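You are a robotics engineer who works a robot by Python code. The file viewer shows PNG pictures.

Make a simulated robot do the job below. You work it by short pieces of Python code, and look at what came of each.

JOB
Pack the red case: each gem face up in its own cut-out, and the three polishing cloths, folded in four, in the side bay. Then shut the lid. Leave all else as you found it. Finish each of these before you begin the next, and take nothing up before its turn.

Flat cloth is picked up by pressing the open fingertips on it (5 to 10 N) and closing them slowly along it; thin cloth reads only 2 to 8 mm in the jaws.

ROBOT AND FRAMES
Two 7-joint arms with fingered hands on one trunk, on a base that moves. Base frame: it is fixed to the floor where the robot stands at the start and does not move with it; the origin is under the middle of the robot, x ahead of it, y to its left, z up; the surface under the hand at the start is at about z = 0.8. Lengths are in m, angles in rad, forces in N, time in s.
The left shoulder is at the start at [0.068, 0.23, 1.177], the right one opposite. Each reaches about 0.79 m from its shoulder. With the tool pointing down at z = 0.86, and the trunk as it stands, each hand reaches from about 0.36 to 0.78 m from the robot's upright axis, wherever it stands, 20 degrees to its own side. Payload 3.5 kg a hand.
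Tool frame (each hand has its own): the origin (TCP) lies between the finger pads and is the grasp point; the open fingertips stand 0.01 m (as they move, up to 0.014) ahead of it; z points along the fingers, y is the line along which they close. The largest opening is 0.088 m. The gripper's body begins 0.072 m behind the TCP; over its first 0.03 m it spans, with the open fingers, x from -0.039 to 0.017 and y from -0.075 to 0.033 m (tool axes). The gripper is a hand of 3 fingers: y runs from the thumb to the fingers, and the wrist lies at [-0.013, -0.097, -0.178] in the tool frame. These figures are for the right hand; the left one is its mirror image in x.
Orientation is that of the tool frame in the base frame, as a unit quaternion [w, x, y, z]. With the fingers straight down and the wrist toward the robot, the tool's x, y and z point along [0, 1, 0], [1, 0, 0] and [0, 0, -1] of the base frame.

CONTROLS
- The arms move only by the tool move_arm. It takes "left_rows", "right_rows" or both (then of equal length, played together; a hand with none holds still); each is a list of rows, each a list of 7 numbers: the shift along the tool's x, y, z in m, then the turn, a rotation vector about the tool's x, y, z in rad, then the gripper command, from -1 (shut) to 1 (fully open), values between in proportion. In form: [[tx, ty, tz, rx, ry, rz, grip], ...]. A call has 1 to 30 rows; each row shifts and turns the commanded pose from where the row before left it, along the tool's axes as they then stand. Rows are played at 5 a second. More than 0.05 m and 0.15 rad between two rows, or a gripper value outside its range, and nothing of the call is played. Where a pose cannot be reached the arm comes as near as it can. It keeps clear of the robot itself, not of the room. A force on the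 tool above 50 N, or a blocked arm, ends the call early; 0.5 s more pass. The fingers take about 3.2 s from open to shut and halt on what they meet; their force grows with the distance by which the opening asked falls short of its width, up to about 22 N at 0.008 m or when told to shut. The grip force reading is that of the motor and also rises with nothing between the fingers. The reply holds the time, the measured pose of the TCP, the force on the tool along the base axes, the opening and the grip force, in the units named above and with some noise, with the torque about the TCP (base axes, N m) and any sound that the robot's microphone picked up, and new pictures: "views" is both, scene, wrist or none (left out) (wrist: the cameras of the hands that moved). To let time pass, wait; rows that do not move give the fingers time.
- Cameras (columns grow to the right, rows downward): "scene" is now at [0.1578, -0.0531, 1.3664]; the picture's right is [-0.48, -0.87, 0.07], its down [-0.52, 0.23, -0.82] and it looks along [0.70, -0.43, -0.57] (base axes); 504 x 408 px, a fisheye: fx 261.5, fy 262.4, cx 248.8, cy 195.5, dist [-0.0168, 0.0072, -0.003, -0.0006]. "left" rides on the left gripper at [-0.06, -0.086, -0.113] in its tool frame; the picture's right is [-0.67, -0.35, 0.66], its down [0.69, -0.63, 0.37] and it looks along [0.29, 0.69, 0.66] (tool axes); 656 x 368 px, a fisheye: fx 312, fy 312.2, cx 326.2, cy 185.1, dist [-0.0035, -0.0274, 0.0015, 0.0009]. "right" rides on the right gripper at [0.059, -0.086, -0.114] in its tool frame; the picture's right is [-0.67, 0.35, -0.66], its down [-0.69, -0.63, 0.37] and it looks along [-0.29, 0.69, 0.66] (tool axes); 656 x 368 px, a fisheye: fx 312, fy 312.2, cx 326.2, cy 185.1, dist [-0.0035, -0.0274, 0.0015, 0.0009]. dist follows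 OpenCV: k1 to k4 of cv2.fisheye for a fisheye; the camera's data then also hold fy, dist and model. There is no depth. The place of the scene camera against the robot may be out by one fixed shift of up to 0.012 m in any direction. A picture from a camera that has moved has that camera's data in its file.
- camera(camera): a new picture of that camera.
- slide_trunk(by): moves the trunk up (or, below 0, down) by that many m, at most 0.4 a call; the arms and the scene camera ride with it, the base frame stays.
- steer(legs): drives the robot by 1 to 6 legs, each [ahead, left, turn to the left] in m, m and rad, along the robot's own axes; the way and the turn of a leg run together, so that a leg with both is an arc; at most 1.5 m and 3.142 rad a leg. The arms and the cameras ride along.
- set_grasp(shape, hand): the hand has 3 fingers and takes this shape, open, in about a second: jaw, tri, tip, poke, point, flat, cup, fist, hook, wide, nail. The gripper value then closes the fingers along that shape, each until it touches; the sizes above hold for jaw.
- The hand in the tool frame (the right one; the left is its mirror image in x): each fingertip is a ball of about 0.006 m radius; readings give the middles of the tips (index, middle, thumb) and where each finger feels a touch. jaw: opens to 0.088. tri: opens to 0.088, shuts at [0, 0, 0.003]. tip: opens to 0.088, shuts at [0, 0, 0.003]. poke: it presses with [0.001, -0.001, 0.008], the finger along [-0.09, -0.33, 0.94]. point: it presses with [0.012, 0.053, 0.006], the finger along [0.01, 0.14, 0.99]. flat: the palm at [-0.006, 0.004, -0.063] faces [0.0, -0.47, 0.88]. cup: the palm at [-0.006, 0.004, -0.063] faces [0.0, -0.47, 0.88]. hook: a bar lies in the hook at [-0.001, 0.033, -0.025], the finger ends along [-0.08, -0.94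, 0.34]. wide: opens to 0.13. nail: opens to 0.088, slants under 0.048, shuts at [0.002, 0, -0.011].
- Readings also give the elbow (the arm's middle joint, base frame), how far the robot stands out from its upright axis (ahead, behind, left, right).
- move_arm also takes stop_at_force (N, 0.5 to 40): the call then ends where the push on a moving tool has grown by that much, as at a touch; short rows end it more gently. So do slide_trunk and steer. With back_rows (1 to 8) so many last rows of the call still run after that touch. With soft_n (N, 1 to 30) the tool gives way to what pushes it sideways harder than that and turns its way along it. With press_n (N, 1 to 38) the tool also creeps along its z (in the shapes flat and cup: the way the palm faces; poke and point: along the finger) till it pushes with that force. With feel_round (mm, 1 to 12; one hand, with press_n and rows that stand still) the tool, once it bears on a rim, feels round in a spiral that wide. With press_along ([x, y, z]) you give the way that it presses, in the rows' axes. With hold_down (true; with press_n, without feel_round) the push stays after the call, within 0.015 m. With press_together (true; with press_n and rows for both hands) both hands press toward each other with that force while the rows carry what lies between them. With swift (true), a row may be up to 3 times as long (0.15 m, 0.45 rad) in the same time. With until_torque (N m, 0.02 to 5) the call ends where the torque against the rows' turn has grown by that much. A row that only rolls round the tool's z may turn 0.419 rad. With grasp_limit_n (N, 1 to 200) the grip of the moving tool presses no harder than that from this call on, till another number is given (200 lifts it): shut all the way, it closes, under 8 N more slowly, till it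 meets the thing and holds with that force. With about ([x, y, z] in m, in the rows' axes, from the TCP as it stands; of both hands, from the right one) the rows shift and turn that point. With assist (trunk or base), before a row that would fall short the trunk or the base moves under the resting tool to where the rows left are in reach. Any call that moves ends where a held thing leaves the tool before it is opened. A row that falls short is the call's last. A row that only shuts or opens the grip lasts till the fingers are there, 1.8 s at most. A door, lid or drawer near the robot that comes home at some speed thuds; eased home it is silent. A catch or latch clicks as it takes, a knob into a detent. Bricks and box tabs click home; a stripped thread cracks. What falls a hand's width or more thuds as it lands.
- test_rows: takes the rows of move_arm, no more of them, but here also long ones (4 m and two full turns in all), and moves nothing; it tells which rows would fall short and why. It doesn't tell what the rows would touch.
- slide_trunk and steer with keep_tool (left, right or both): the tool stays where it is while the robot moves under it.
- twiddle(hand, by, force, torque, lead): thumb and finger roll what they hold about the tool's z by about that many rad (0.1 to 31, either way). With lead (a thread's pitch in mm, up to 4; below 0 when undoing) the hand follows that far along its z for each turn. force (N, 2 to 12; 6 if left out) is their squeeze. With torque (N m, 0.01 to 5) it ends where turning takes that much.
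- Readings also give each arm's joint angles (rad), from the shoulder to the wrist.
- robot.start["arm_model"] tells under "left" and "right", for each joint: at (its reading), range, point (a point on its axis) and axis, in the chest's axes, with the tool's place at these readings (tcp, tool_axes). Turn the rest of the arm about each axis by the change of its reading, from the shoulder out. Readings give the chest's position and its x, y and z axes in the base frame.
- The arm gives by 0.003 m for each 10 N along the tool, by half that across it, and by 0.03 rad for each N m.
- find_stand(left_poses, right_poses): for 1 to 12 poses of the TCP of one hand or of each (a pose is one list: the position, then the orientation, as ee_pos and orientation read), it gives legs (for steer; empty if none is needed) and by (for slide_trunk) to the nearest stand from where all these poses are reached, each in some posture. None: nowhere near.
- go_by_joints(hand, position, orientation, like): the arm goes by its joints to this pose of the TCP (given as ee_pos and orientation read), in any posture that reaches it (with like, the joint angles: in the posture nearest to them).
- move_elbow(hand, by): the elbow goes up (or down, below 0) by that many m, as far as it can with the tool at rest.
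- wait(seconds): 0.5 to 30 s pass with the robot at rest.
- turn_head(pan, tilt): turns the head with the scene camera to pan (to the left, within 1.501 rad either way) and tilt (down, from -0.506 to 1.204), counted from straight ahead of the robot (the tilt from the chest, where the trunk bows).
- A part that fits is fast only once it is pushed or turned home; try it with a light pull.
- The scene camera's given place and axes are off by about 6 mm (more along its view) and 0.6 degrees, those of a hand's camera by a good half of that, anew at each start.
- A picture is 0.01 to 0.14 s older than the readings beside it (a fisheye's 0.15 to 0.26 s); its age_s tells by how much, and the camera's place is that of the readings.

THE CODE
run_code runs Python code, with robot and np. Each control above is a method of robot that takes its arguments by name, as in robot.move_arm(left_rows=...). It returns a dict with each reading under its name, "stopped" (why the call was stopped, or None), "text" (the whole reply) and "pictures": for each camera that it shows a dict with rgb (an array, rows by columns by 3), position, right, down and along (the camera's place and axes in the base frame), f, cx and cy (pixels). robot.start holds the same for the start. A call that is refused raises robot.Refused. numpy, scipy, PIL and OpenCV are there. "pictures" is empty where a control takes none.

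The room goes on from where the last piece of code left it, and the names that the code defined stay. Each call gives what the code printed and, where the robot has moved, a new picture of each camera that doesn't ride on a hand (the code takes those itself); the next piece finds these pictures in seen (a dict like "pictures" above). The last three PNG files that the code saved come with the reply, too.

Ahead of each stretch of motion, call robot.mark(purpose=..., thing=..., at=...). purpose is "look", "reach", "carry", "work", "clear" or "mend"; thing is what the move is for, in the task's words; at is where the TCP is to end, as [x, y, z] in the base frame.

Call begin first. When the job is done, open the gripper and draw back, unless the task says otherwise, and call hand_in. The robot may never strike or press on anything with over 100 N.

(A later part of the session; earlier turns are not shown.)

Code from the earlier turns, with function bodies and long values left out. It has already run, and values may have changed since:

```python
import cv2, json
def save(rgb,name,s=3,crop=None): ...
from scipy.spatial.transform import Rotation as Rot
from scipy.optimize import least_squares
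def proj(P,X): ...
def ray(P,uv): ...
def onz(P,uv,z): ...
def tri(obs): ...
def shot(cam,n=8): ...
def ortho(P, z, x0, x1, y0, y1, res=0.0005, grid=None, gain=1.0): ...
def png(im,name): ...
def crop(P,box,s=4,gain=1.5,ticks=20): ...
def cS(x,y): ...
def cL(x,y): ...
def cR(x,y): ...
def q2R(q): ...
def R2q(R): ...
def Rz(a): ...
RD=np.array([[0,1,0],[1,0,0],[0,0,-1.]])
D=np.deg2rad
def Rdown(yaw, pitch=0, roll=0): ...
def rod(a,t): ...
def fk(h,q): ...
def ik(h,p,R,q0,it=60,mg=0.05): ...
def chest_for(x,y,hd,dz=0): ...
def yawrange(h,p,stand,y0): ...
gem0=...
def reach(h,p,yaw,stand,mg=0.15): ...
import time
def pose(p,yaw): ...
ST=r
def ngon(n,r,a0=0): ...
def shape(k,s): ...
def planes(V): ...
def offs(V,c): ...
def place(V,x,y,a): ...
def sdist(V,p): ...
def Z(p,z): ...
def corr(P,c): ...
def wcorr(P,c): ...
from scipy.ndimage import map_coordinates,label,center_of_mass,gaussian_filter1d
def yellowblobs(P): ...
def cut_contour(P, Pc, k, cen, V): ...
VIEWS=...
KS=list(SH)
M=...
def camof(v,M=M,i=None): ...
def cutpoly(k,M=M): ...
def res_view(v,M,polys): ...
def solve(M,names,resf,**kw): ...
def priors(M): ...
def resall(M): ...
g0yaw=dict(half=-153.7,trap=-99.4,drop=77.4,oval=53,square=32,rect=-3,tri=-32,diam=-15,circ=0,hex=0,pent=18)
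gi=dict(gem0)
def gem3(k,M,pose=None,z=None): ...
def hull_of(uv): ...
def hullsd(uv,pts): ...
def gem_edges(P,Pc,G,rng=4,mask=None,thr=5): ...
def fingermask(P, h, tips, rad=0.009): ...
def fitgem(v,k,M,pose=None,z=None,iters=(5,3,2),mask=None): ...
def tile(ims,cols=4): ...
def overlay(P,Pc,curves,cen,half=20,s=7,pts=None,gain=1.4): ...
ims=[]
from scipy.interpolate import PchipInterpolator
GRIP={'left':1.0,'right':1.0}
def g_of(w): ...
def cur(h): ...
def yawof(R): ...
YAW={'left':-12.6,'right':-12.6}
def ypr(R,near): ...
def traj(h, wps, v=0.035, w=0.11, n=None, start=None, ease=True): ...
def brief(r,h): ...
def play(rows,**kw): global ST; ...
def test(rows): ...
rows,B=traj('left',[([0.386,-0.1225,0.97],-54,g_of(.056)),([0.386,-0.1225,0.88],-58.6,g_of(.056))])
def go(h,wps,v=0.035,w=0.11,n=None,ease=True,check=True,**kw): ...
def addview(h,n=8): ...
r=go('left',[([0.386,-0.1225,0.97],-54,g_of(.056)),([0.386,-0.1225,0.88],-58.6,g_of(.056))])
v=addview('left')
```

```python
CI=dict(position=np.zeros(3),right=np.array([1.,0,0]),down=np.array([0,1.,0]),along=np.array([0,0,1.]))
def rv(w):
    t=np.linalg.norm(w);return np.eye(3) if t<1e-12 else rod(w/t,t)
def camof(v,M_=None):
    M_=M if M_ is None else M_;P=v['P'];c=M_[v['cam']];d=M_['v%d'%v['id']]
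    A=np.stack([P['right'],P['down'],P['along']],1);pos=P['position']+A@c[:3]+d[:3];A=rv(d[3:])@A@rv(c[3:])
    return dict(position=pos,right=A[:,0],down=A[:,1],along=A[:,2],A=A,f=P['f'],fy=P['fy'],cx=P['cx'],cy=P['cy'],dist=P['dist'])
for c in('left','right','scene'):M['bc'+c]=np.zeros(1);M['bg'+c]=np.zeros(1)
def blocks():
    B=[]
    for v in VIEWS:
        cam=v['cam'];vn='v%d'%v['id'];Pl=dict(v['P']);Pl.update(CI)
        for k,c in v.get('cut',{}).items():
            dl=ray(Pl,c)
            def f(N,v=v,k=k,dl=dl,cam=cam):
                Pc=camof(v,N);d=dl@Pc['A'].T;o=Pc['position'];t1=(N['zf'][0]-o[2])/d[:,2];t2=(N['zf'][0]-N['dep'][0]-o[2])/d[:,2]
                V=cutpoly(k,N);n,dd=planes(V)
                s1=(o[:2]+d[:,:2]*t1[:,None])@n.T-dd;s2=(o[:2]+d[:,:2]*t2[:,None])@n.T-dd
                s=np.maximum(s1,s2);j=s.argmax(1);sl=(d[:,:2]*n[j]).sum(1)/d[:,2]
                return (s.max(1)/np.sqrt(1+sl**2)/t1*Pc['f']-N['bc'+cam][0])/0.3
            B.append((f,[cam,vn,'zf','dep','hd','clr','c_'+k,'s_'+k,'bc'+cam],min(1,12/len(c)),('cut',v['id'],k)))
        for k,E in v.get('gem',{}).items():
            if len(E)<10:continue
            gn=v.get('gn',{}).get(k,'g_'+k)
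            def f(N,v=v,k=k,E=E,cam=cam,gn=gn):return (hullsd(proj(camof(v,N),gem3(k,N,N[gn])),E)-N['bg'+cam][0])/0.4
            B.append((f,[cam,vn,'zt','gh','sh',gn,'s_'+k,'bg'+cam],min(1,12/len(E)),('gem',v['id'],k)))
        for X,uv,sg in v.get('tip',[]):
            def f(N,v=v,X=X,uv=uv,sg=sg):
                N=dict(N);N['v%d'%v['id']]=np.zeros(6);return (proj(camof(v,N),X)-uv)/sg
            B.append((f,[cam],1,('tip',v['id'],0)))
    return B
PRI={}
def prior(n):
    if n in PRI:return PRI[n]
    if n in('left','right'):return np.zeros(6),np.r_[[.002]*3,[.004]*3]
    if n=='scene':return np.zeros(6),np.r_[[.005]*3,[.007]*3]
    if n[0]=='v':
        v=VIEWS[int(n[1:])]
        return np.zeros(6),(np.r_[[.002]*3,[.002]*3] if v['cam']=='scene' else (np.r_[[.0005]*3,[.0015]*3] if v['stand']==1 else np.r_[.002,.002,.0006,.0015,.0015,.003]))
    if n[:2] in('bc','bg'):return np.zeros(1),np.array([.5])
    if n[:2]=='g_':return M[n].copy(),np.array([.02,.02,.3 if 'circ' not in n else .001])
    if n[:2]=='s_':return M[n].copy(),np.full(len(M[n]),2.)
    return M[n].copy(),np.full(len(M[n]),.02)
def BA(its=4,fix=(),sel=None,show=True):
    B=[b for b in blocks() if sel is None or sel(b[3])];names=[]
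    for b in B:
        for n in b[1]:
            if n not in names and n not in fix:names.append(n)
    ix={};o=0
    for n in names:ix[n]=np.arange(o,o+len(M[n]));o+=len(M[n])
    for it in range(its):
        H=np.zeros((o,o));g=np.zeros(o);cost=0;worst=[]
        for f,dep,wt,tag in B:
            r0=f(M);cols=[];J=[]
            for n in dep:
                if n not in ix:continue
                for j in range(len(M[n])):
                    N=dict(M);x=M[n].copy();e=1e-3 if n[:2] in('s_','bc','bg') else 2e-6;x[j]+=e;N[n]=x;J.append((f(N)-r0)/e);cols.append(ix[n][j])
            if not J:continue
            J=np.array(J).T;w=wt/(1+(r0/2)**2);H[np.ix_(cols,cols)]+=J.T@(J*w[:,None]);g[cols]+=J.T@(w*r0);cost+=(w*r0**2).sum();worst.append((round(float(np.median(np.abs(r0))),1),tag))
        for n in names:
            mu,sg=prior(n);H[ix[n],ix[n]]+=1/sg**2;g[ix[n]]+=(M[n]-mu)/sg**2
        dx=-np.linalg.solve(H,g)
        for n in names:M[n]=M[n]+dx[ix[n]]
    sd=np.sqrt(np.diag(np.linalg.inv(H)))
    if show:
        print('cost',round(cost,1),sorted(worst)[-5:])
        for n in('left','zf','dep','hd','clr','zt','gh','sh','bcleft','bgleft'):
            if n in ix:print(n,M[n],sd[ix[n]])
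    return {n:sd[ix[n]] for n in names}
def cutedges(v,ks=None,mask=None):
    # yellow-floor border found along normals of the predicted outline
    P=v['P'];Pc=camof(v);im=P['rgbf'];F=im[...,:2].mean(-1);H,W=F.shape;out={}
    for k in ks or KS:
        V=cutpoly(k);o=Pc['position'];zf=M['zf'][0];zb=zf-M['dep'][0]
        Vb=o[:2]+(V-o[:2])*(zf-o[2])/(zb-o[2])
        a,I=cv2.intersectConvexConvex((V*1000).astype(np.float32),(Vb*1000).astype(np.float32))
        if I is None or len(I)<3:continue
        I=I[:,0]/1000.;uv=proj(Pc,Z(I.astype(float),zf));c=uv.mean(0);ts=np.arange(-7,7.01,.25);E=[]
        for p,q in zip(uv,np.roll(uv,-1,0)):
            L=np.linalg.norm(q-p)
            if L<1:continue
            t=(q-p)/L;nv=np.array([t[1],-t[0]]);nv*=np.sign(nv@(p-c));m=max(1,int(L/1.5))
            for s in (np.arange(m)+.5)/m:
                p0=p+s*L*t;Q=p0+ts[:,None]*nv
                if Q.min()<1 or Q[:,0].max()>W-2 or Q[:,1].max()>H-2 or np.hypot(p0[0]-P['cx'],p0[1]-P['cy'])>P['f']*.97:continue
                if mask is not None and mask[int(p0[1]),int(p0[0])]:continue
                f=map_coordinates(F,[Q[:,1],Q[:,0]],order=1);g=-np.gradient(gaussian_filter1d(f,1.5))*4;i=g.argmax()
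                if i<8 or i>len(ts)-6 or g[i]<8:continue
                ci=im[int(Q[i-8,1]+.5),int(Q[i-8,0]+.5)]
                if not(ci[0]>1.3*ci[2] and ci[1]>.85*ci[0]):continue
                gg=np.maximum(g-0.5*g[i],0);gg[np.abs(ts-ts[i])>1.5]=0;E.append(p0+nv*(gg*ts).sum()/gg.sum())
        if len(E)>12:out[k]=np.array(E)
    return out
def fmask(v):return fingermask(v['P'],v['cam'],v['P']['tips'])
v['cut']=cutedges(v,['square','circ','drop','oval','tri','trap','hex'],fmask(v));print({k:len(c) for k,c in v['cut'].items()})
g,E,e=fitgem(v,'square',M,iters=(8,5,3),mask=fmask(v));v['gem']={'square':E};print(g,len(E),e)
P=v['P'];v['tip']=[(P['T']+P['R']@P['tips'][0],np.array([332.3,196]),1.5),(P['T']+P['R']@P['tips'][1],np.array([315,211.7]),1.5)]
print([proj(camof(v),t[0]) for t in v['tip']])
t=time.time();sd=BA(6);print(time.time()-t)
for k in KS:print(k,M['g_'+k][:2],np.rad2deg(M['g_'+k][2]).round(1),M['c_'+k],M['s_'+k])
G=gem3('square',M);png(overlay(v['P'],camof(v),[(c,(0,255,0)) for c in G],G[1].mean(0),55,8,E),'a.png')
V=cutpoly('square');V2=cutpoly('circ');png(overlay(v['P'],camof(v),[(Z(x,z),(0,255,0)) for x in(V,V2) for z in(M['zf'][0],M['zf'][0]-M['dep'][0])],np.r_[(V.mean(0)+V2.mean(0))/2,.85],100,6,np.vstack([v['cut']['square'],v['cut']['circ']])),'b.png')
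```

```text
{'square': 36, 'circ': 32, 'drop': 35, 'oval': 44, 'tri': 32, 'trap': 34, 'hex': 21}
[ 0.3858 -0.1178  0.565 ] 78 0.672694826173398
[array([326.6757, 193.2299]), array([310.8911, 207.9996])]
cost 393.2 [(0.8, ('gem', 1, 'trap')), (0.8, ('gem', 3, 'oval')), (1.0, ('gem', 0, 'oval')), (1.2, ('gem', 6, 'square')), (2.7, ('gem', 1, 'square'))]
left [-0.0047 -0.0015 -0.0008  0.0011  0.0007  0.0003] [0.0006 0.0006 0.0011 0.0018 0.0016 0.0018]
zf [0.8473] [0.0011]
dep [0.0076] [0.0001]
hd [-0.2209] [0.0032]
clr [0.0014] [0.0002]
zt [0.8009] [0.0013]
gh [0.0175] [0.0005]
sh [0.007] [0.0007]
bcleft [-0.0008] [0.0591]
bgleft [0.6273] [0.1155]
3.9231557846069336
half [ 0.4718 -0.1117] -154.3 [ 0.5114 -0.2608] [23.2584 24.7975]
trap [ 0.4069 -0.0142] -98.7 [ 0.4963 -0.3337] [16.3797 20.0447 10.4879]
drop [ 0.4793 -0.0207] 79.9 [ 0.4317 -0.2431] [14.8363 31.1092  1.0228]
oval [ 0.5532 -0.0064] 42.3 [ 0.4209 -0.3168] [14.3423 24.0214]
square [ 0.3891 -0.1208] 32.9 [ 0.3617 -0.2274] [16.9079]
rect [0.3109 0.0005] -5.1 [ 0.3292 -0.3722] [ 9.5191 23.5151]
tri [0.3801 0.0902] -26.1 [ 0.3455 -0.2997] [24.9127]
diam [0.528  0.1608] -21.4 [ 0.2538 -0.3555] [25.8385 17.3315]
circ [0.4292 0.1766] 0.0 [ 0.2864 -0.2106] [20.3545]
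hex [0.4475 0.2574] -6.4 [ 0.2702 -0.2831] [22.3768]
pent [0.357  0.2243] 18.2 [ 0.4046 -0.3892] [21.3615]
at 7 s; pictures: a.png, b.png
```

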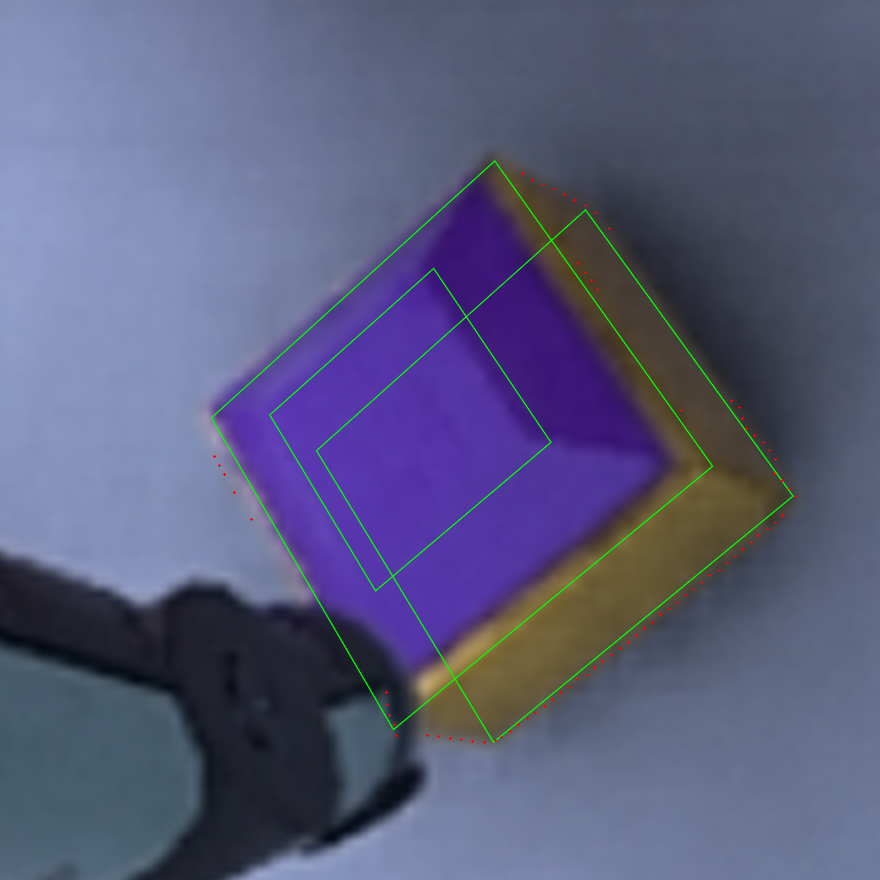

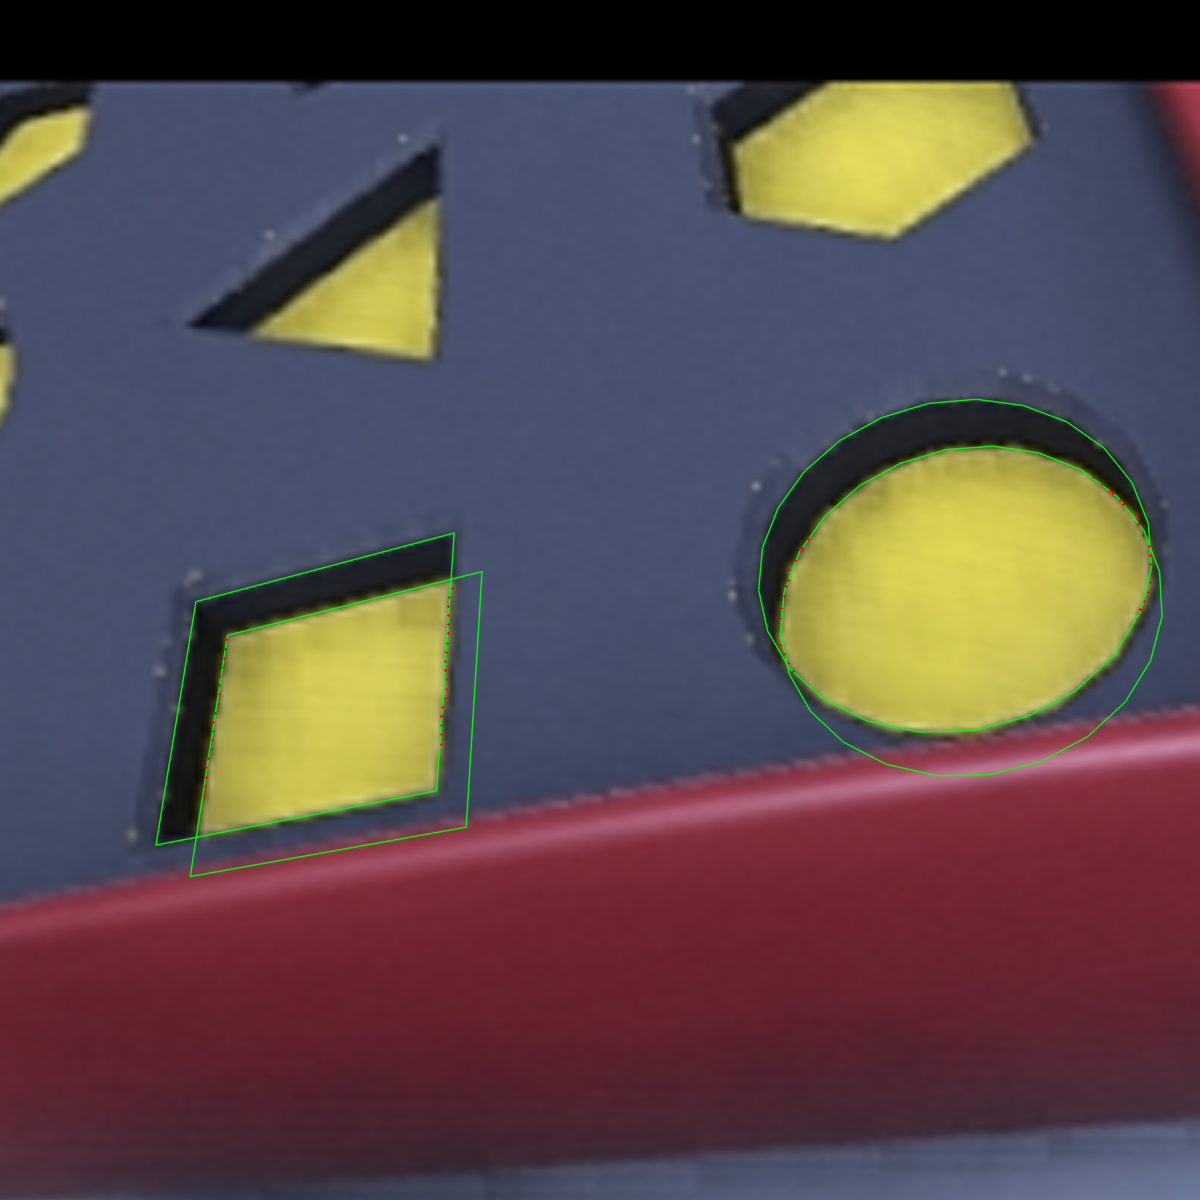

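```python
M['ins']=np.array([0.9])
def gem4(k,N,pose,z,tilt=None):
    V=shape(k,N['s_'+k]);cen=CEN(k,V);h=N['gh'][0]
    L=[Z(V,0),Z(V,h),Z((V-cen)*N['ins'][0]+cen,h),Z((V-cen)*N['sf'][0]+cen,h+N['sh'][0])];G=np.stack(L)
    G=G@Rz(pose[2]).T
    if tilt is not None:G=(G-[0,0,.012])@rv(np.r_[tilt,0.]).T+[0,0,.012]
    return G+[pose[0],pose[1],z]
def CEN(k,V):
    W=np.roll(V,-1,0);c=V[:,0]*W[:,1]-V[:,1]*W[:,0];return ((V+W)*c[:,None]).sum(0)/(3*c.sum())
SS=4
def labels(Pc,G,x0,y0,W,H):
    n=G.shape[1];uv=((proj(Pc,G)-[x0,y0]+.5)*SS-.5);U=np.round(uv*64).astype(np.int32);lab=np.zeros((H*SS,W*SS),np.uint8);o=Pc['position']
    def side(a,b,l0):
        j=np.roll(np.arange(n),-1);nn=np.cross(G[a][j]-G[a],G[b]-G[a]);vis=((o-G[a])*nn).sum(1)>0
        for i in np.where(vis)[0]:cv2.fillConvexPoly(lab,np.array([U[a,i],U[a,j[i]],U[b,j[i]],U[b,i]]),int(l0+(i if n<=13 else i//2)),cv2.LINE_8,6)
    side(0,1,3);cv2.fillConvexPoly(lab,U[1],1,cv2.LINE_8,6);side(2,3,20);cv2.fillConvexPoly(lab,U[3],2,cv2.LINE_8,6)
    return lab
def pfit(v,k,pose=None,z=None,mask=None,extra=(),search=0,blur=None,its=8,tilt=None,freez=False):
    P=v['P'];Pc=camof(v);z=M['zt'][0] if z is None else z;pose=np.array(M['g_'+k] if pose is None else pose,float)
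    blur=blur or (1.0 if v['cam']=='scene' else 0.7)
    uv=proj(Pc,gem4(k,M,pose,z)).reshape(-1,2);m=14 if v['cam']!='scene' else 7
    x0,y0=np.maximum(uv.min(0).astype(int)-m,0);x1,y1=np.minimum(uv.max(0).astype(int)+m,P['rgb'].shape[1::-1]);W,H=x1-x0,y1-y0
    I=P['rgbf'][y0:y1,x0:x1].astype(np.float32);ok=np.ones((H,W),np.float32) if mask is None else (mask[y0:y1,x0:x1]==0).astype(np.float32)
    ex=[(n,j) for n in extra for j in range(len(M[n]))]
    x=np.r_[pose,z,np.zeros(2) if tilt is None else tilt,[M[n][j] for n,j in ex]]
    px=np.linalg.norm(Pc['position']-[*pose[:2],z])/Pc['f']
    stp=np.r_[px*.4,px*.4,px*.4/.018,px*.5,px*.6/.02,px*.6/.02,[px*400 if n[:2]=='s_' else (px*.6 if n in('gh','sh') else px*.4/.018) for n,j in ex]]
    free=[0,1]+([2] if k!='circ' else [])+([3] if freez else [])+([4,5] if tilt is not None else [])+list(range(6,len(x)))
    def geo(x):
        N=dict(M)
        for n in extra:N[n]=M[n].copy()
        for (n,j),a in zip(ex,x[6:]):N[n][j]=a
        return gem4(k,N,x[:3],x[3],x[4:6])
    def colours(lab,sg=2.5):
        lo=lab[SS//2::SS,SS//2::SS];pure=(cv2.erode(lo,np.ones((3,3),np.uint8))==cv2.dilate(lo,np.ones((3,3),np.uint8)))
        w=(ok*(0.03+pure)).ravel();C=np.stack([np.bincount(lo.ravel(),w*I[...,c].ravel(),40) for c in range(3)],1)/(np.bincount(lo.ravel(),w,40)[:,None]+1e-6)
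        cnt=np.bincount(lo.ravel(),w,40);C[cnt<1e-3]=I.mean((0,1))
        b=(cv2.dilate((lo>0).astype(np.uint8),np.ones((5,5),np.uint8))==0)*ok;b=b.astype(np.float32)
        bg=(cv2.GaussianBlur(I*b[...,None],(0,0),sg)+1e-3*cv2.GaussianBlur(I*b[...,None],(0,0),12))/(cv2.GaussianBlur(b,(0,0),sg)+1e-3*cv2.GaussianBlur(b,(0,0),12)+1e-12)[...,None]
        C[0]=0;return np.c_[C,np.arange(40)==0].astype(np.float32),bg
    def rend(lab,C,bg,b=blur):
        A=cv2.resize(C[lab],(W,H),interpolation=cv2.INTER_AREA);return cv2.GaussianBlur(A[...,:3]+A[...,3:]*bg,(0,0),b)
    def cost(x):
        lab=labels(Pc,geo(x),x0,y0,W,H);C,bg=colours(lab,8);e=((rend(lab,C,bg)-I)**2).sum(-1);return (ok*np.log1p(e/400)).sum()
    if search:
        for rep in range(2):
            for d in ([0,1],[2]):
                if d==[2]:
                    if k=='circ':continue
                    cand=[x+np.eye(len(x))[2]*a for a in D(np.arange(-15,16,3))/(1+rep)]
                else:cand=[x+np.r_[a,b,np.zeros(len(x)-2)] for a in np.linspace(-search,search,5)/(1+2*rep) for b in np.linspace(-search,search,5)/(1+2*rep)]
                x=cand[int(np.argmin([cost(c) for c in cand]))]
    for it in range(its):
        lab=labels(Pc,geo(x),x0,y0,W,H);C,bg=colours(lab);eb=1.2 if it<its//3 else 0
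        bb=np.hypot(blur,eb);Ib=cv2.GaussianBlur(I,(0,0),eb) if eb else I
        r=rend(lab,C,bg,bb)-Ib;J=[]
        for j in free:
            d=np.zeros(len(x));d[j]=stp[j];J.append(((rend(labels(Pc,geo(x+d),x0,y0,W,H),C,bg,bb)-rend(labels(Pc,geo(x-d),x0,y0,W,H),C,bg,bb))/2).ravel())
        J=np.array(J).T;w=np.repeat((ok/(1+(r**2).sum(-1)/1500)).ravel(),3);Hh=J.T@(J*w[:,None])
        dx=-np.linalg.solve(Hh+np.eye(len(free))*(1e-3*np.trace(Hh)/len(free)+1),J.T@(w*r.ravel()));x[free]+=np.clip(dx*1.2,-4,4)*stp[free]
    G=geo(x);s=max(2,int(330/max(W,H)));im=crop(P,(x0,y0,x1,y1),s,1.3,0)
    if mask is not None:im[np.kron(ok==0,np.ones((s,s)))>0]//=2
    for c in G[[0,1,3]]:cv2.polylines(im,[np.round((proj(Pc,c)-[x0,y0])*s*16).astype(np.int32)],True,(0,255,0),1,cv2.LINE_AA,4)
    rms=np.sqrt((ok*(r**2).mean(-1)).sum()/ok.sum())
    return x,rms,im
def fingermask(P,h,tips,rad=0.0075):
    m=np.zeros(P['rgb'].shape[:2],np.uint8);T,R=P['T'],P['R'];Pc=corr(P,M[h])
    for tp,base,r0 in zip(tips,[[tips[0][0],tips[0][1]*.6+.012,-0.05],[tips[1][0],tips[1][1]*.6+.012,-0.05],[0,tips[2][1]*.5-0.024,-0.05]],[rad,rad,rad+.001]):
        for s in np.linspace(0,1,25):
            X=T+R@(np.array(tp)*(1-s)+np.array(base)*s);u=proj(Pc,X);cv2.circle(m,(int(u[0]),int(u[1])),int(P['f']*(r0+.006*s)/np.linalg.norm(X-P['position'])),1,-1)
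    return m
t=time.time()
x,rms,im=pfit(v,'square',mask=fmask(v),extra=('gh','sh','sf','ins','s_square'),its=18);print(x,rms,time.time()-t)
ims=[im]
for k in('half','trap','drop','oval','square'):
    for vi in(1,2):
        x,rms,im=pfit(VIEWS[vi],k,extra=('gh','sh','sf') if vi==2 else ('s_'+k,),search=.002,its=12);print(k,vi,x[:2],np.rad2deg(x[2]).round(1),x[6:],rms);ims.append(im)
png(tile(ims,4),'a.png')
```

```text
[ 0.387  -0.12    0.5544  0.8009  0.      0.      0.0242  0.0081  0.5719  0.9655 15.4666] 4.055946 1.1492798328399658
half 1 [ 0.4721 -0.1126] -152.2 [22.779  37.8722] 8.117212
half 2 [ 0.4702 -0.114 ] -154.0 [0.023  0.0065 0.4711] 5.149612
trap 1 [ 0.4075 -0.0132] -99.0 [16.5884 20.6666 10.9647] 6.266898
trap 2 [ 0.4035 -0.0216] -98.9 [0.0287 0.0086 0.4938] 5.259575
drop 1 [ 0.48   -0.0187] 78.8 [15.5235 31.9122  0.6213] 8.23367
drop 2 [ 0.4762 -0.0263] 90.7 [0.0258 0.0085 0.5893] 7.791093
oval 1 [ 0.5544 -0.0064] 49.0 [15.3271 25.3051] 7.764404
oval 2 [ 0.5514 -0.0097] 48.9 [0.0227 0.007  0.5439] 6.7060657
square 1 [ 0.3896 -0.1214] 31.3 [16.7883] 5.467712
square 2 [ 0.3888 -0.1225] 31.5 [0.0211 0.0098 0.5788] 6.241097
at 7 s; pictures: a.png
```

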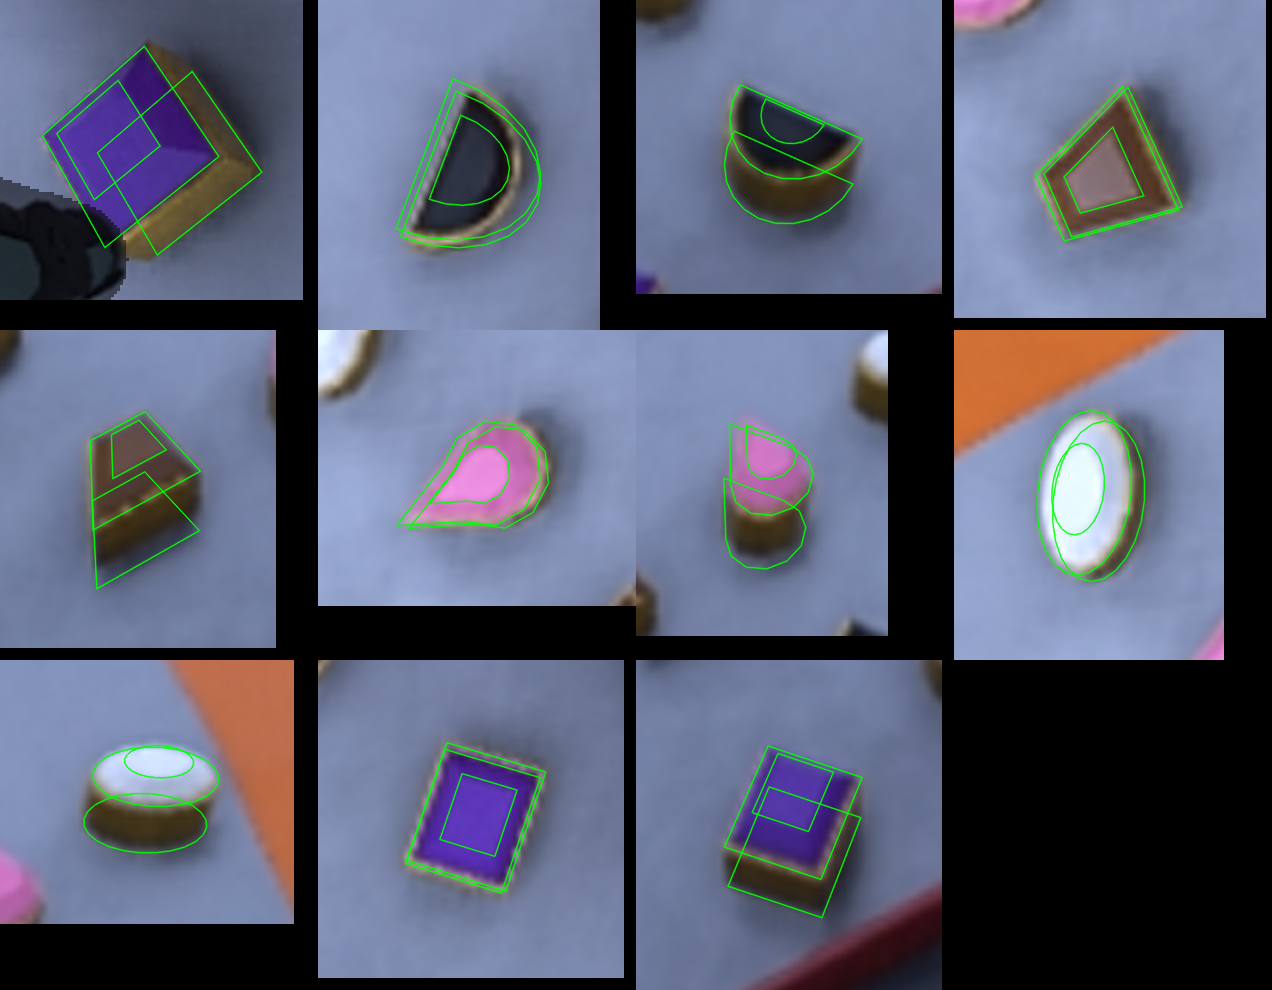

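```python
Pc=camof(v)
obs=[(0,(440,274.4)),(1,(427.6,272.4)),(1,(402.6,232.4)),(0,(415,239.6)),(0,(403.6,306.2)),(1,(367,264.2)),(2,(424.8,270.8)),(2,(401.4,234.4)),(3,(407.4,267.4)),(3,(393.4,246.4)),(3,(372.4,263.6))]
M['gh'][0]=.018;M['sh'][0]=.008
U=proj(Pc,gem4('square',M,M['g_square'],M['zt'][0]));idx=[int(np.linalg.norm(U[l]-u,axis=1).argmin()) for l,u in obs];print(idx)
def f(x):
    N=dict(M);N.update(s_square=x[3:4],gh=x[4:5],ins=x[5:6],sf=x[6:7],sh=x[7:8]);U=proj(Pc,gem4('square',N,x[:3],M['zt'][0]));return np.concatenate([U[l,i]-u for (l,u),i in zip(obs,idx)])
s=least_squares(f,np.r_[M['g_square'],17,.018,.9,.55,.008],x_scale=[.001,.001,.03,1,.001,.05,.05,.001]);print(s.x,np.rad2deg(s.x[2]),s.fun.round(1))
M['gh'][0],M['ins'][0],M['sf'][0],M['sh'][0]=s.x[4:]
def feat(im):
    l=np.log(im+12.);L=l.mean(-1,keepdims=True);return ((l-L)*160+L*35).astype(np.float32)
_pfit=pfit
def pfit(v,k,*a,**kw):
    P=v['P'];Q=dict(P);Q['rgbf']=P.setdefault('feat',feat(P['rgbf']));w=dict(v);w['P']=Q
    global crop
    oc=crop;crop=lambda P_,*aa:oc(P,*aa)
    try:return _pfit(w,k,*a,**kw)
    finally:crop=oc
ims=[]
x,rms,im=pfit(v,'square',mask=fmask(v),its=12);print(x,np.rad2deg(x[2]),rms);ims.append(im)
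for k in('half','trap','drop','oval','square'):
    for vi in(1,2,3):
        x,rms,im=pfit(VIEWS[vi],k,search=.002,its=9);print(k,vi,x[:2],np.rad2deg(x[2]).round(1),x[6:],rms);ims.append(im)
png(tile(ims,4),'a.png')
```

```text
[1, 1, 2, 2, 0, 3, 1, 2, 1, 2, 3]
[ 0.3885 -0.1207  0.5581 16.6026  0.0205  0.924   0.5434  0.0078] 31.97416584047088 [ 0.2  1.1  0.7 -1.2 -0.7  0.2  0.2  0.2 -0.6 -1.  -0.7 -0.1  0.9  0.1  0.   0.9 -0.2  0.2 -0.2 -0.5  0.4  0. ]
[ 0.3895 -0.1209  0.5521  0.8009  0.      0.    ] 31.631269827302695 4.692552
half 1 [ 0.4723 -0.1122] -154.2 [] 4.558405
half 2 [ 0.4715 -0.1109] -155.0 [] 5.286891
half 3 [ 0.4723 -0.1115] -156.3 [] 5.8935733
trap 1 [ 0.4077 -0.0139] -99.8 [] 3.781292
trap 2 [ 0.406  -0.0144] -96.6 [] 4.656243
trap 3 [ 0.4056 -0.0151] -99.7 [] 4.1678047
drop 1 [ 0.4795 -0.0204] 79.6 [] 4.3686304
drop 2 [ 0.4787 -0.0209] 82.8 [] 5.273552
drop 3 [ 0.4789 -0.022 ] 82.6 [] 5.906815
oval 1 [ 0.553  -0.0069] 45.3 [] 7.1007547
oval 2 [ 0.5531 -0.0079] 50.1 [] 7.1246066
oval 3 [ 0.5534 -0.0073] 51.3 [] 7.767092
square 1 [ 0.3898 -0.1213] 31.6 [] 5.2941823
square 2 [ 0.3893 -0.12  ] 32.1 [] 6.4393525
square 3 [ 0.3901 -0.1212] 32.1 [] 4.3005257
at 7 s; pictures: a.png
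```

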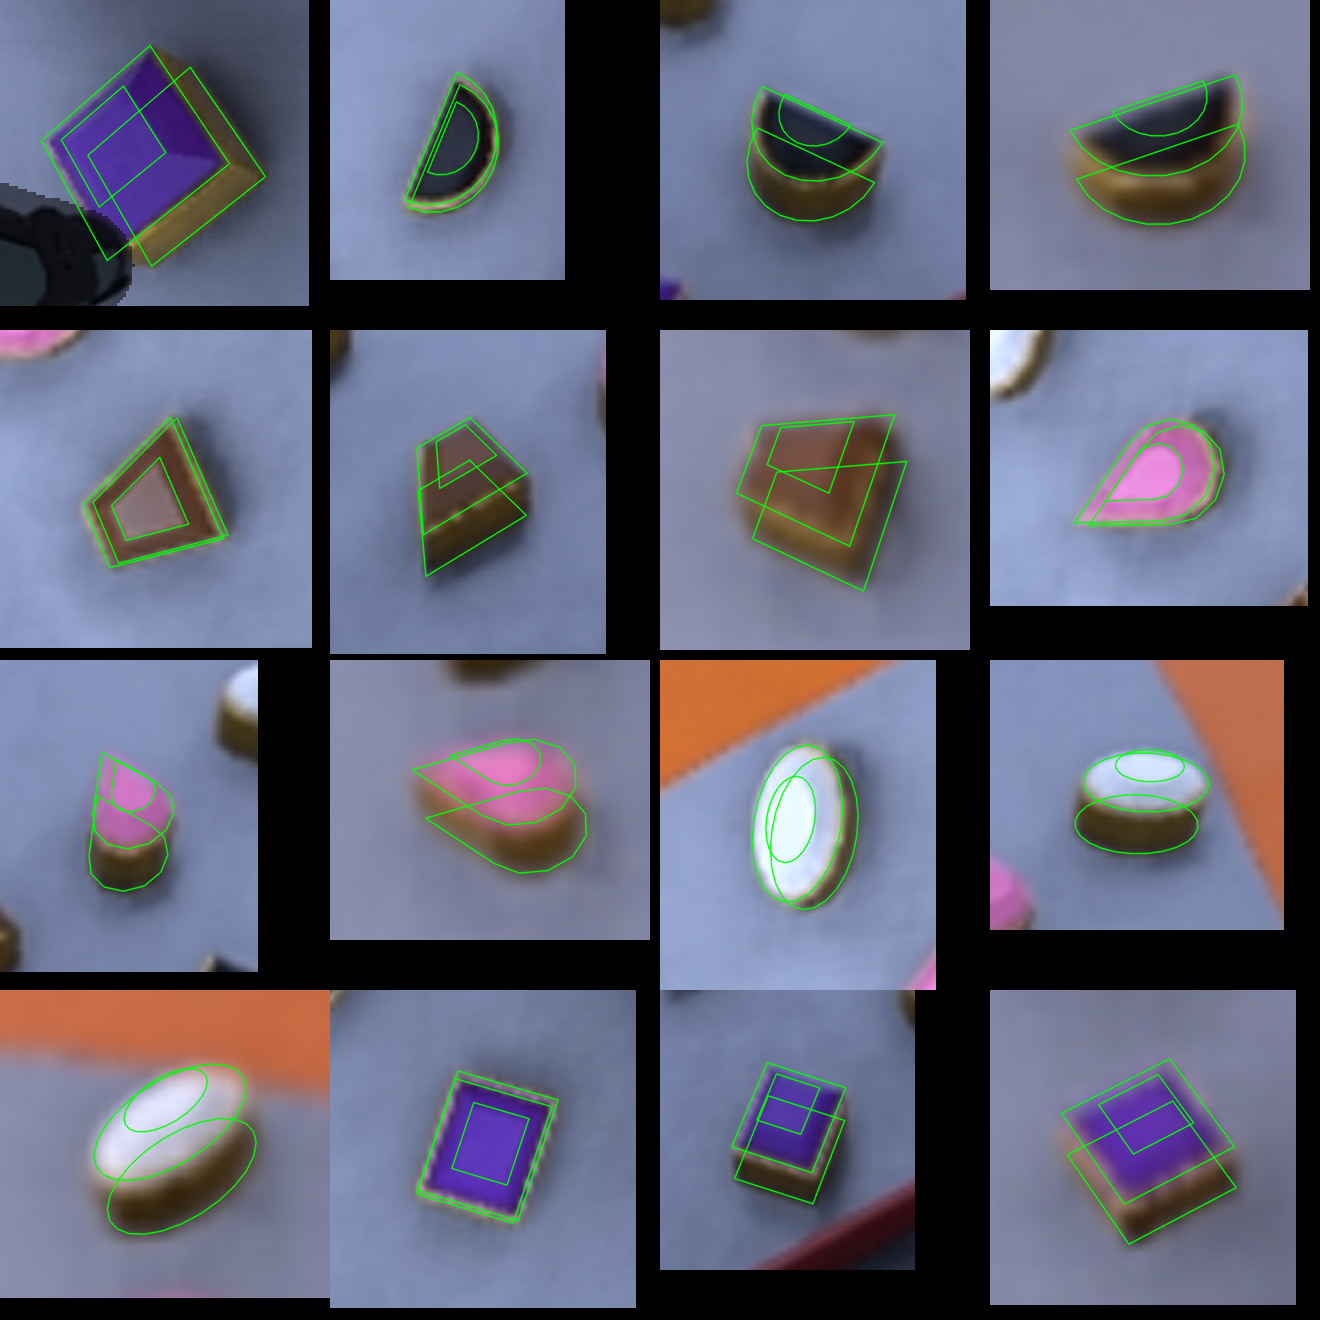

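```python
ZG=0.8185
r=go('left',[([0.3893,-0.1209,0.845],-58.3,g_of(.05)),([0.3893,-0.1209,ZG],-58.3,g_of(.046))],v=0.02)
def close(h,lim=10,n=1,**kw):
    r=play({h:[[0,0,0,0,0,0,-1.]]*n},grasp_limit_n=lim,**kw);print('   tips',r[h+'_fingertips']);return r
r=close('left');print(r['text'])
v=addview('left');png(crop(v['P'],(250,150,450,330),6,1.3),'a.png')
```

```text
left t 8.7 pos [ 0.3883 -0.1207  0.8181] ypr [-58.6  -0.1  -0.1] F [-0.9, 0.8, 0.7] w 0.0453 gf 0.0 stop None
    ["left joints allow a turn about the tool's z of: [0.175, -1.571]"]
left t 10.0 pos [ 0.3885 -0.1206  0.8182] ypr [-58.6  -0.1  -0.1] F [-0.6, 0.9, 0.7] w 0.0313 gf 9.8 stop None
    ['left_touch: [[-0.0046, 0.0173, 0.0032], [0.009, 0.017, 0.0027], [-0.0006, -0.0175, 0.002]]', "left joints allow a turn about the tool's z of: [0.175, -1.571]"]
   tips [[-0.006, 0.021, 0.0034], [0.0085, 0.0217, 0.0028], [0.0007, -0.0219, 0.0019]]
time_s: 10.0
left_ee_pos: [0.3885, -0.1206, 0.8182]
left_orientation: [0.001, 0.963, 0.271, -0.001]
left_force: [-0.6, 0.9, 0.7]
left_mean force: [-0.66, 0.8, 0.85]
left_ft_torque: [-0.06, -0.06, 0.09]
left_grip_width: 0.0313
left_gripper_force: 9.8
left_shape: jaw
left_fingertips: [[-0.006, 0.021, 0.0034], [0.0085, 0.0217, 0.0028], [0.0007, -0.0219, 0.0019]]
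left_touch: [[-0.0046, 0.0173, 0.0032], [0.009, 0.017, 0.0027], [-0.0006, -0.0175, 0.002]]
left_joint angles: [1.196, 1.077, -1.429, 1.916, 1.115, -0.724, 0.756]
left_elbow: [0.267, 0.223, 1.102]
right_ee_pos: [0.0951, -0.6331, 1.1889]
right_orientation: [0.001, 0.782, 0.623, 0.001]
right_force: [-0.3, 0.7, -0.8]
right_mean force: [-0.33, 0.71, -0.62]
right_ft_torque: [-0.12, -0.05, -0.14]
right_grip_width: 0.0876
right_gripper_force: 0.1
right_shape: jaw
right_fingertips: [[0.0051, 0.0492, 0.0016], [-0.0096, 0.0495, 0.0028], [0.0004, -0.0496, 0.0008]]
right_joint angles: [-0.602, 1.538, 1.506, 2.11, 2.433, -1.991, 1.098]
right_elbow: [-0.222, -0.672, 1.185]
left joints allow a turn about the tool's z of: [0.175, -1.571]
trunk travel left (down, up): [-0.226, 0.228]
robot x, y, heading: [-0.1124, -0.1451, -0.22]
stands out: [0.53, 0.25, 0.51, 0.61]
chest position: [-0.0971, -0.1491, 1.1523]
chest axes: [[0.966, -0.2182, -0.139], [0.2204, 0.9754, 0.0003], [0.1355, -0.031, 0.9903]]
head pan, tilt: [0.25, 0.679]
at 10 s; pictures: scene, a.png
```

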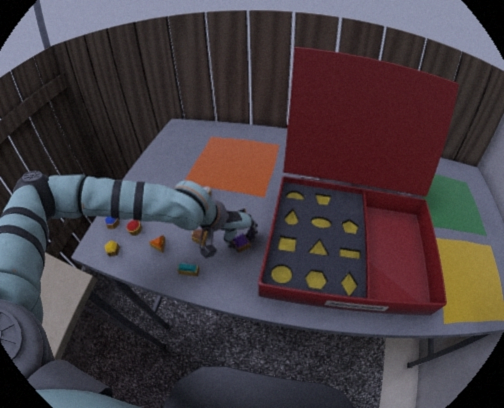

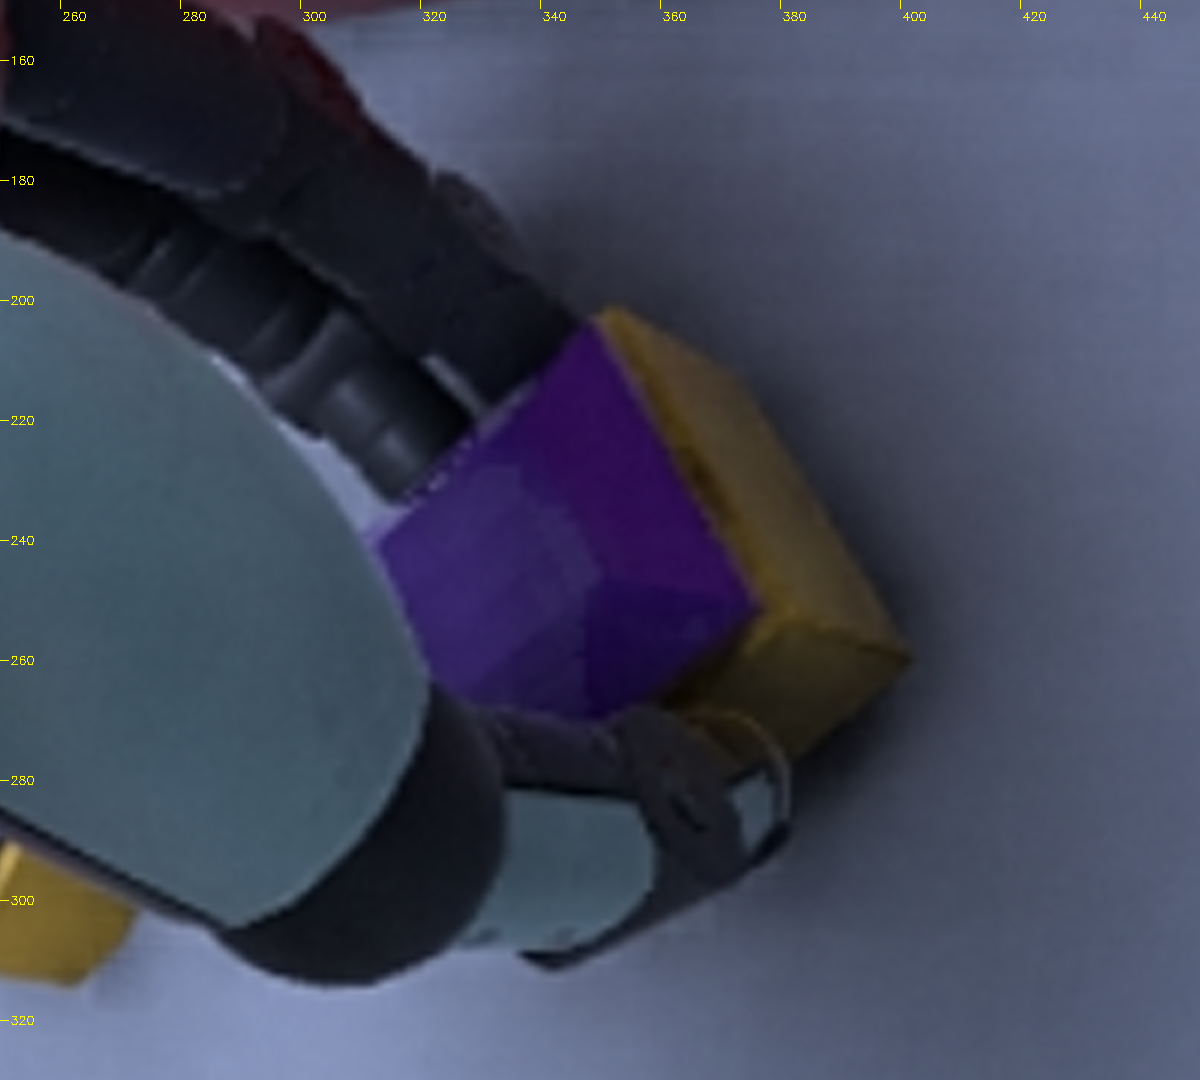

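```python
def fmask(v,fingers=True):
    P=v['P'];tips=P['tips'];m=np.zeros(P['rgb'].shape[:2],np.uint8);T,R=P['T'],P['R'];Pc=corr(P,M[v['cam']])
    def caps(a,b,r0,r1):
        for s in np.linspace(0,1,15):
            X=T+R@(np.array(a)*(1-s)+np.array(b)*s);u=proj(Pc,X);cv2.circle(m,(int(u[0]),int(u[1])),int(P['f']*(r0+(r1-r0)*s)/np.linalg.norm(X-P['position'])),1,-1)
    if fingers:
        for tp in tips[:2]:caps(tp+[0,0.001,0],[tp[0],tp[1]*.7+.02,-0.04],.0062,.010)
    ut=proj(Pc,T+R@tips[2]);dl=ut-np.array([370.,285.])
    th=np.array([[250,184],[285,202],[305,226],[318,246],[325,262],[340,266],[360,265],[376,266],[384,276],[384,291],[372,302],[342,314],[310,317],[284,308],[250,291]],float)
    w=np.clip((th[:,0]-300)/60,0,1)[:,None];th=th+dl*(0.12+0.88*w);cv2.fillPoly(m,[np.round(th).astype(np.int32)],1)
    m[:,:262]=1
    return m
def inhand(v,g,z):
    P=v['P'];return dict(p=P['R'].T@(np.r_[g[:2],z]-P['T']),dy=np.rad2deg(g[2])-ypr(P['R'],0)[0])
print(proj(corr(v['P'],M['left']),v['P']['T']+v['P']['R']@v['P']['tips'][2]))
x,rms,im=pfit(v,'square',mask=fmask(v),its=12);print(x,np.rad2deg(x[2]),rms);IH=inhand(v,x,x[3]);print(IH)
x2,rms,im2=pfit(v,'square',mask=fmask(v),its=12,freez=True);print(x2,np.rad2deg(x2[2]),rms)
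png(cv2.resize(tile([im,im2],2),None,fx=2,fy=2),'a.png')
```

```text
[362.9722 281.9009]
[ 0.3889 -0.119   0.5347  0.8009  0.      0.    ] 30.637680715002734 6.72756
{'p': array([ 0.0012, -0.0011,  0.0173]), 'dy': np.float64(89.20307814006456)}
[ 0.3884 -0.1188  0.5339  0.802   0.      0.    ] 30.589501961592998 6.784459
at 10 s; pictures: a.png
```

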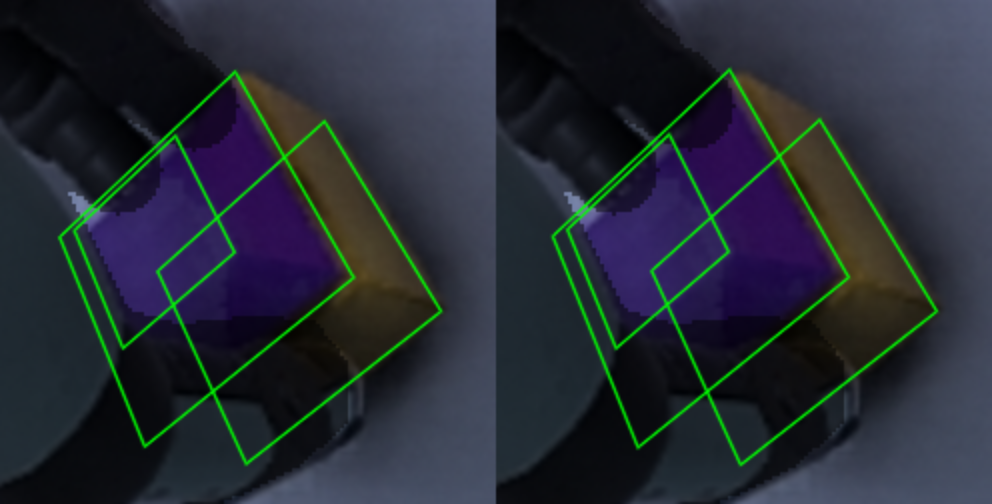

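```python
M['gh'][0]=0.0185;M['sh'][0]=0.0098
def gem4(k,N,pose,z,tilt=None):
    V=shape(k,N['s_'+k]);cen=CEN(k,V);h=N['gh'][0]
    G=np.stack([Z(V,0),Z(V,h),Z((V-cen)*N['ins'][0]+cen,h+.002),Z((V-cen)*N['sf'][0]+cen,h+N['sh'][0])])@Rz(pose[2]).T
    if tilt is not None:G=(G-[0,0,.012])@rv(np.r_[tilt,0.]).T+[0,0,.012]
    return G+[pose[0],pose[1],z]
def labels(Pc,G,x0,y0,W,H):
    n=G.shape[1];uv=((proj(Pc,G)-[x0,y0]+.5)*SS-.5);U=np.round(uv*64).astype(np.int32);lab=np.zeros((H*SS,W*SS),np.uint8);o=Pc['position']
    def side(a,b,l0,one=False):
        j=np.roll(np.arange(n),-1);nn=np.cross(G[a][j]-G[a],G[b]-G[a]);vis=((o-G[a])*nn).sum(1)>0
        for i in np.where(vis)[0]:cv2.fillConvexPoly(lab,np.array([U[a,i],U[a,j[i]],U[b,j[i]],U[b,i]]),int(l0+(0 if one else i if n<=13 else i//2)),cv2.LINE_8,6)
    side(0,1,3);side(1,2,1,True);side(2,3,20);cv2.fillConvexPoly(lab,U[3],2,cv2.LINE_8,6)
    return lab
def fmask(v,fingers=True):
    P=v['P'];tips=P['tips'];m=np.zeros(P['rgb'].shape[:2],np.uint8);T,R=P['T'],P['R'];Pc=corr(P,M[v['cam']])
    def caps(a,b,r0,r1):
        for s in np.linspace(0,1,15):
            X=T+R@(np.array(a)*(1-s)+np.array(b)*s);u=proj(Pc,X);cv2.circle(m,(int(u[0]),int(u[1])),int(P['f']*(r0+(r1-r0)*s)/np.linalg.norm(X-P['position'])),1,-1)
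    if fingers:
        for tp in tips[:2]:caps(tp+[0,0.001,0],[tp[0],tp[1]*.7+.02,-0.04],.0062,.010)
    ut=proj(Pc,T+R@tips[2]);dl=ut-np.array([363.,282.])
    th=np.array([[250,184],[285,202],[305,226],[318,246],[325,262],[340,266],[360,265],[376,266],[384,276],[384,291],[372,302],[342,314],[310,317],[284,308],[250,291]],float)
    w=np.clip((th[:,0]-300)/60,0,1)[:,None];th=th+dl*(0.12+0.88*w);cv2.fillPoly(m,[np.round(th).astype(np.int32)],1)
    m[:,:262]=1
    return m
x,rms,im=pfit(v,'square',mask=fmask(v),its=12);IH=inhand(v,x,x[3]);print(x,rms,IH)
def target(k,IH,near,zb):
    sym=dict(half=360,trap=360,drop=360,oval=180,square=90,rect=180,tri=120,diam=180,circ=None,hex=60,pent=72)[k]
    y=np.rad2deg(M['hd'][0])-IH['dy'];y=near if sym is None else y+sym*round((near-y)/sym)
    return np.r_[M['c_'+k],zb]-Rdown(y)@IH['p'],y
p,y=target('square',IH,-12,0.862);print(p,y)
robot.mark(purpose='carry',thing='square gem',at=[float(p[0]),float(p[1]),0.858])
p0=cur('left')[0]
r=go('left',[(p0+[0,0,.045],-57,None),([0.381,-0.15,0.908],-42,None),([p[0]+.002,p[1]+.012,0.906],y-4,None),(p,y,None)],v=0.028)
v=addview('left');png(crop(v['P'],(200,80,500,368),4,1.3),'a.png')
```

```text
[ 0.3885 -0.119   0.5338  0.8009  0.      0.    ] 6.439476 {'p': array([ 0.0009, -0.0014,  0.0173]), 'dy': np.float64(89.14994907195572)}
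[ 0.3629 -0.2286  0.8793] -11.8044248787631
left t 12.6 pos [ 0.3635 -0.2298  0.8789] ypr [-11.4  -0.1   0.2] F [-0.5, 0.9, 1.3] w 0.0299 gf 10.1 stop None
    ['left_touch: [[-0.0055, 0.0171, 0.003], [0.0089, 0.0163, 0.0039], [-0.0013, -0.018, 0.0016]]', "left joints allow a turn about the tool's z of: [5.585, -0.524]"]
at 13 s; pictures: scene, a.png
```

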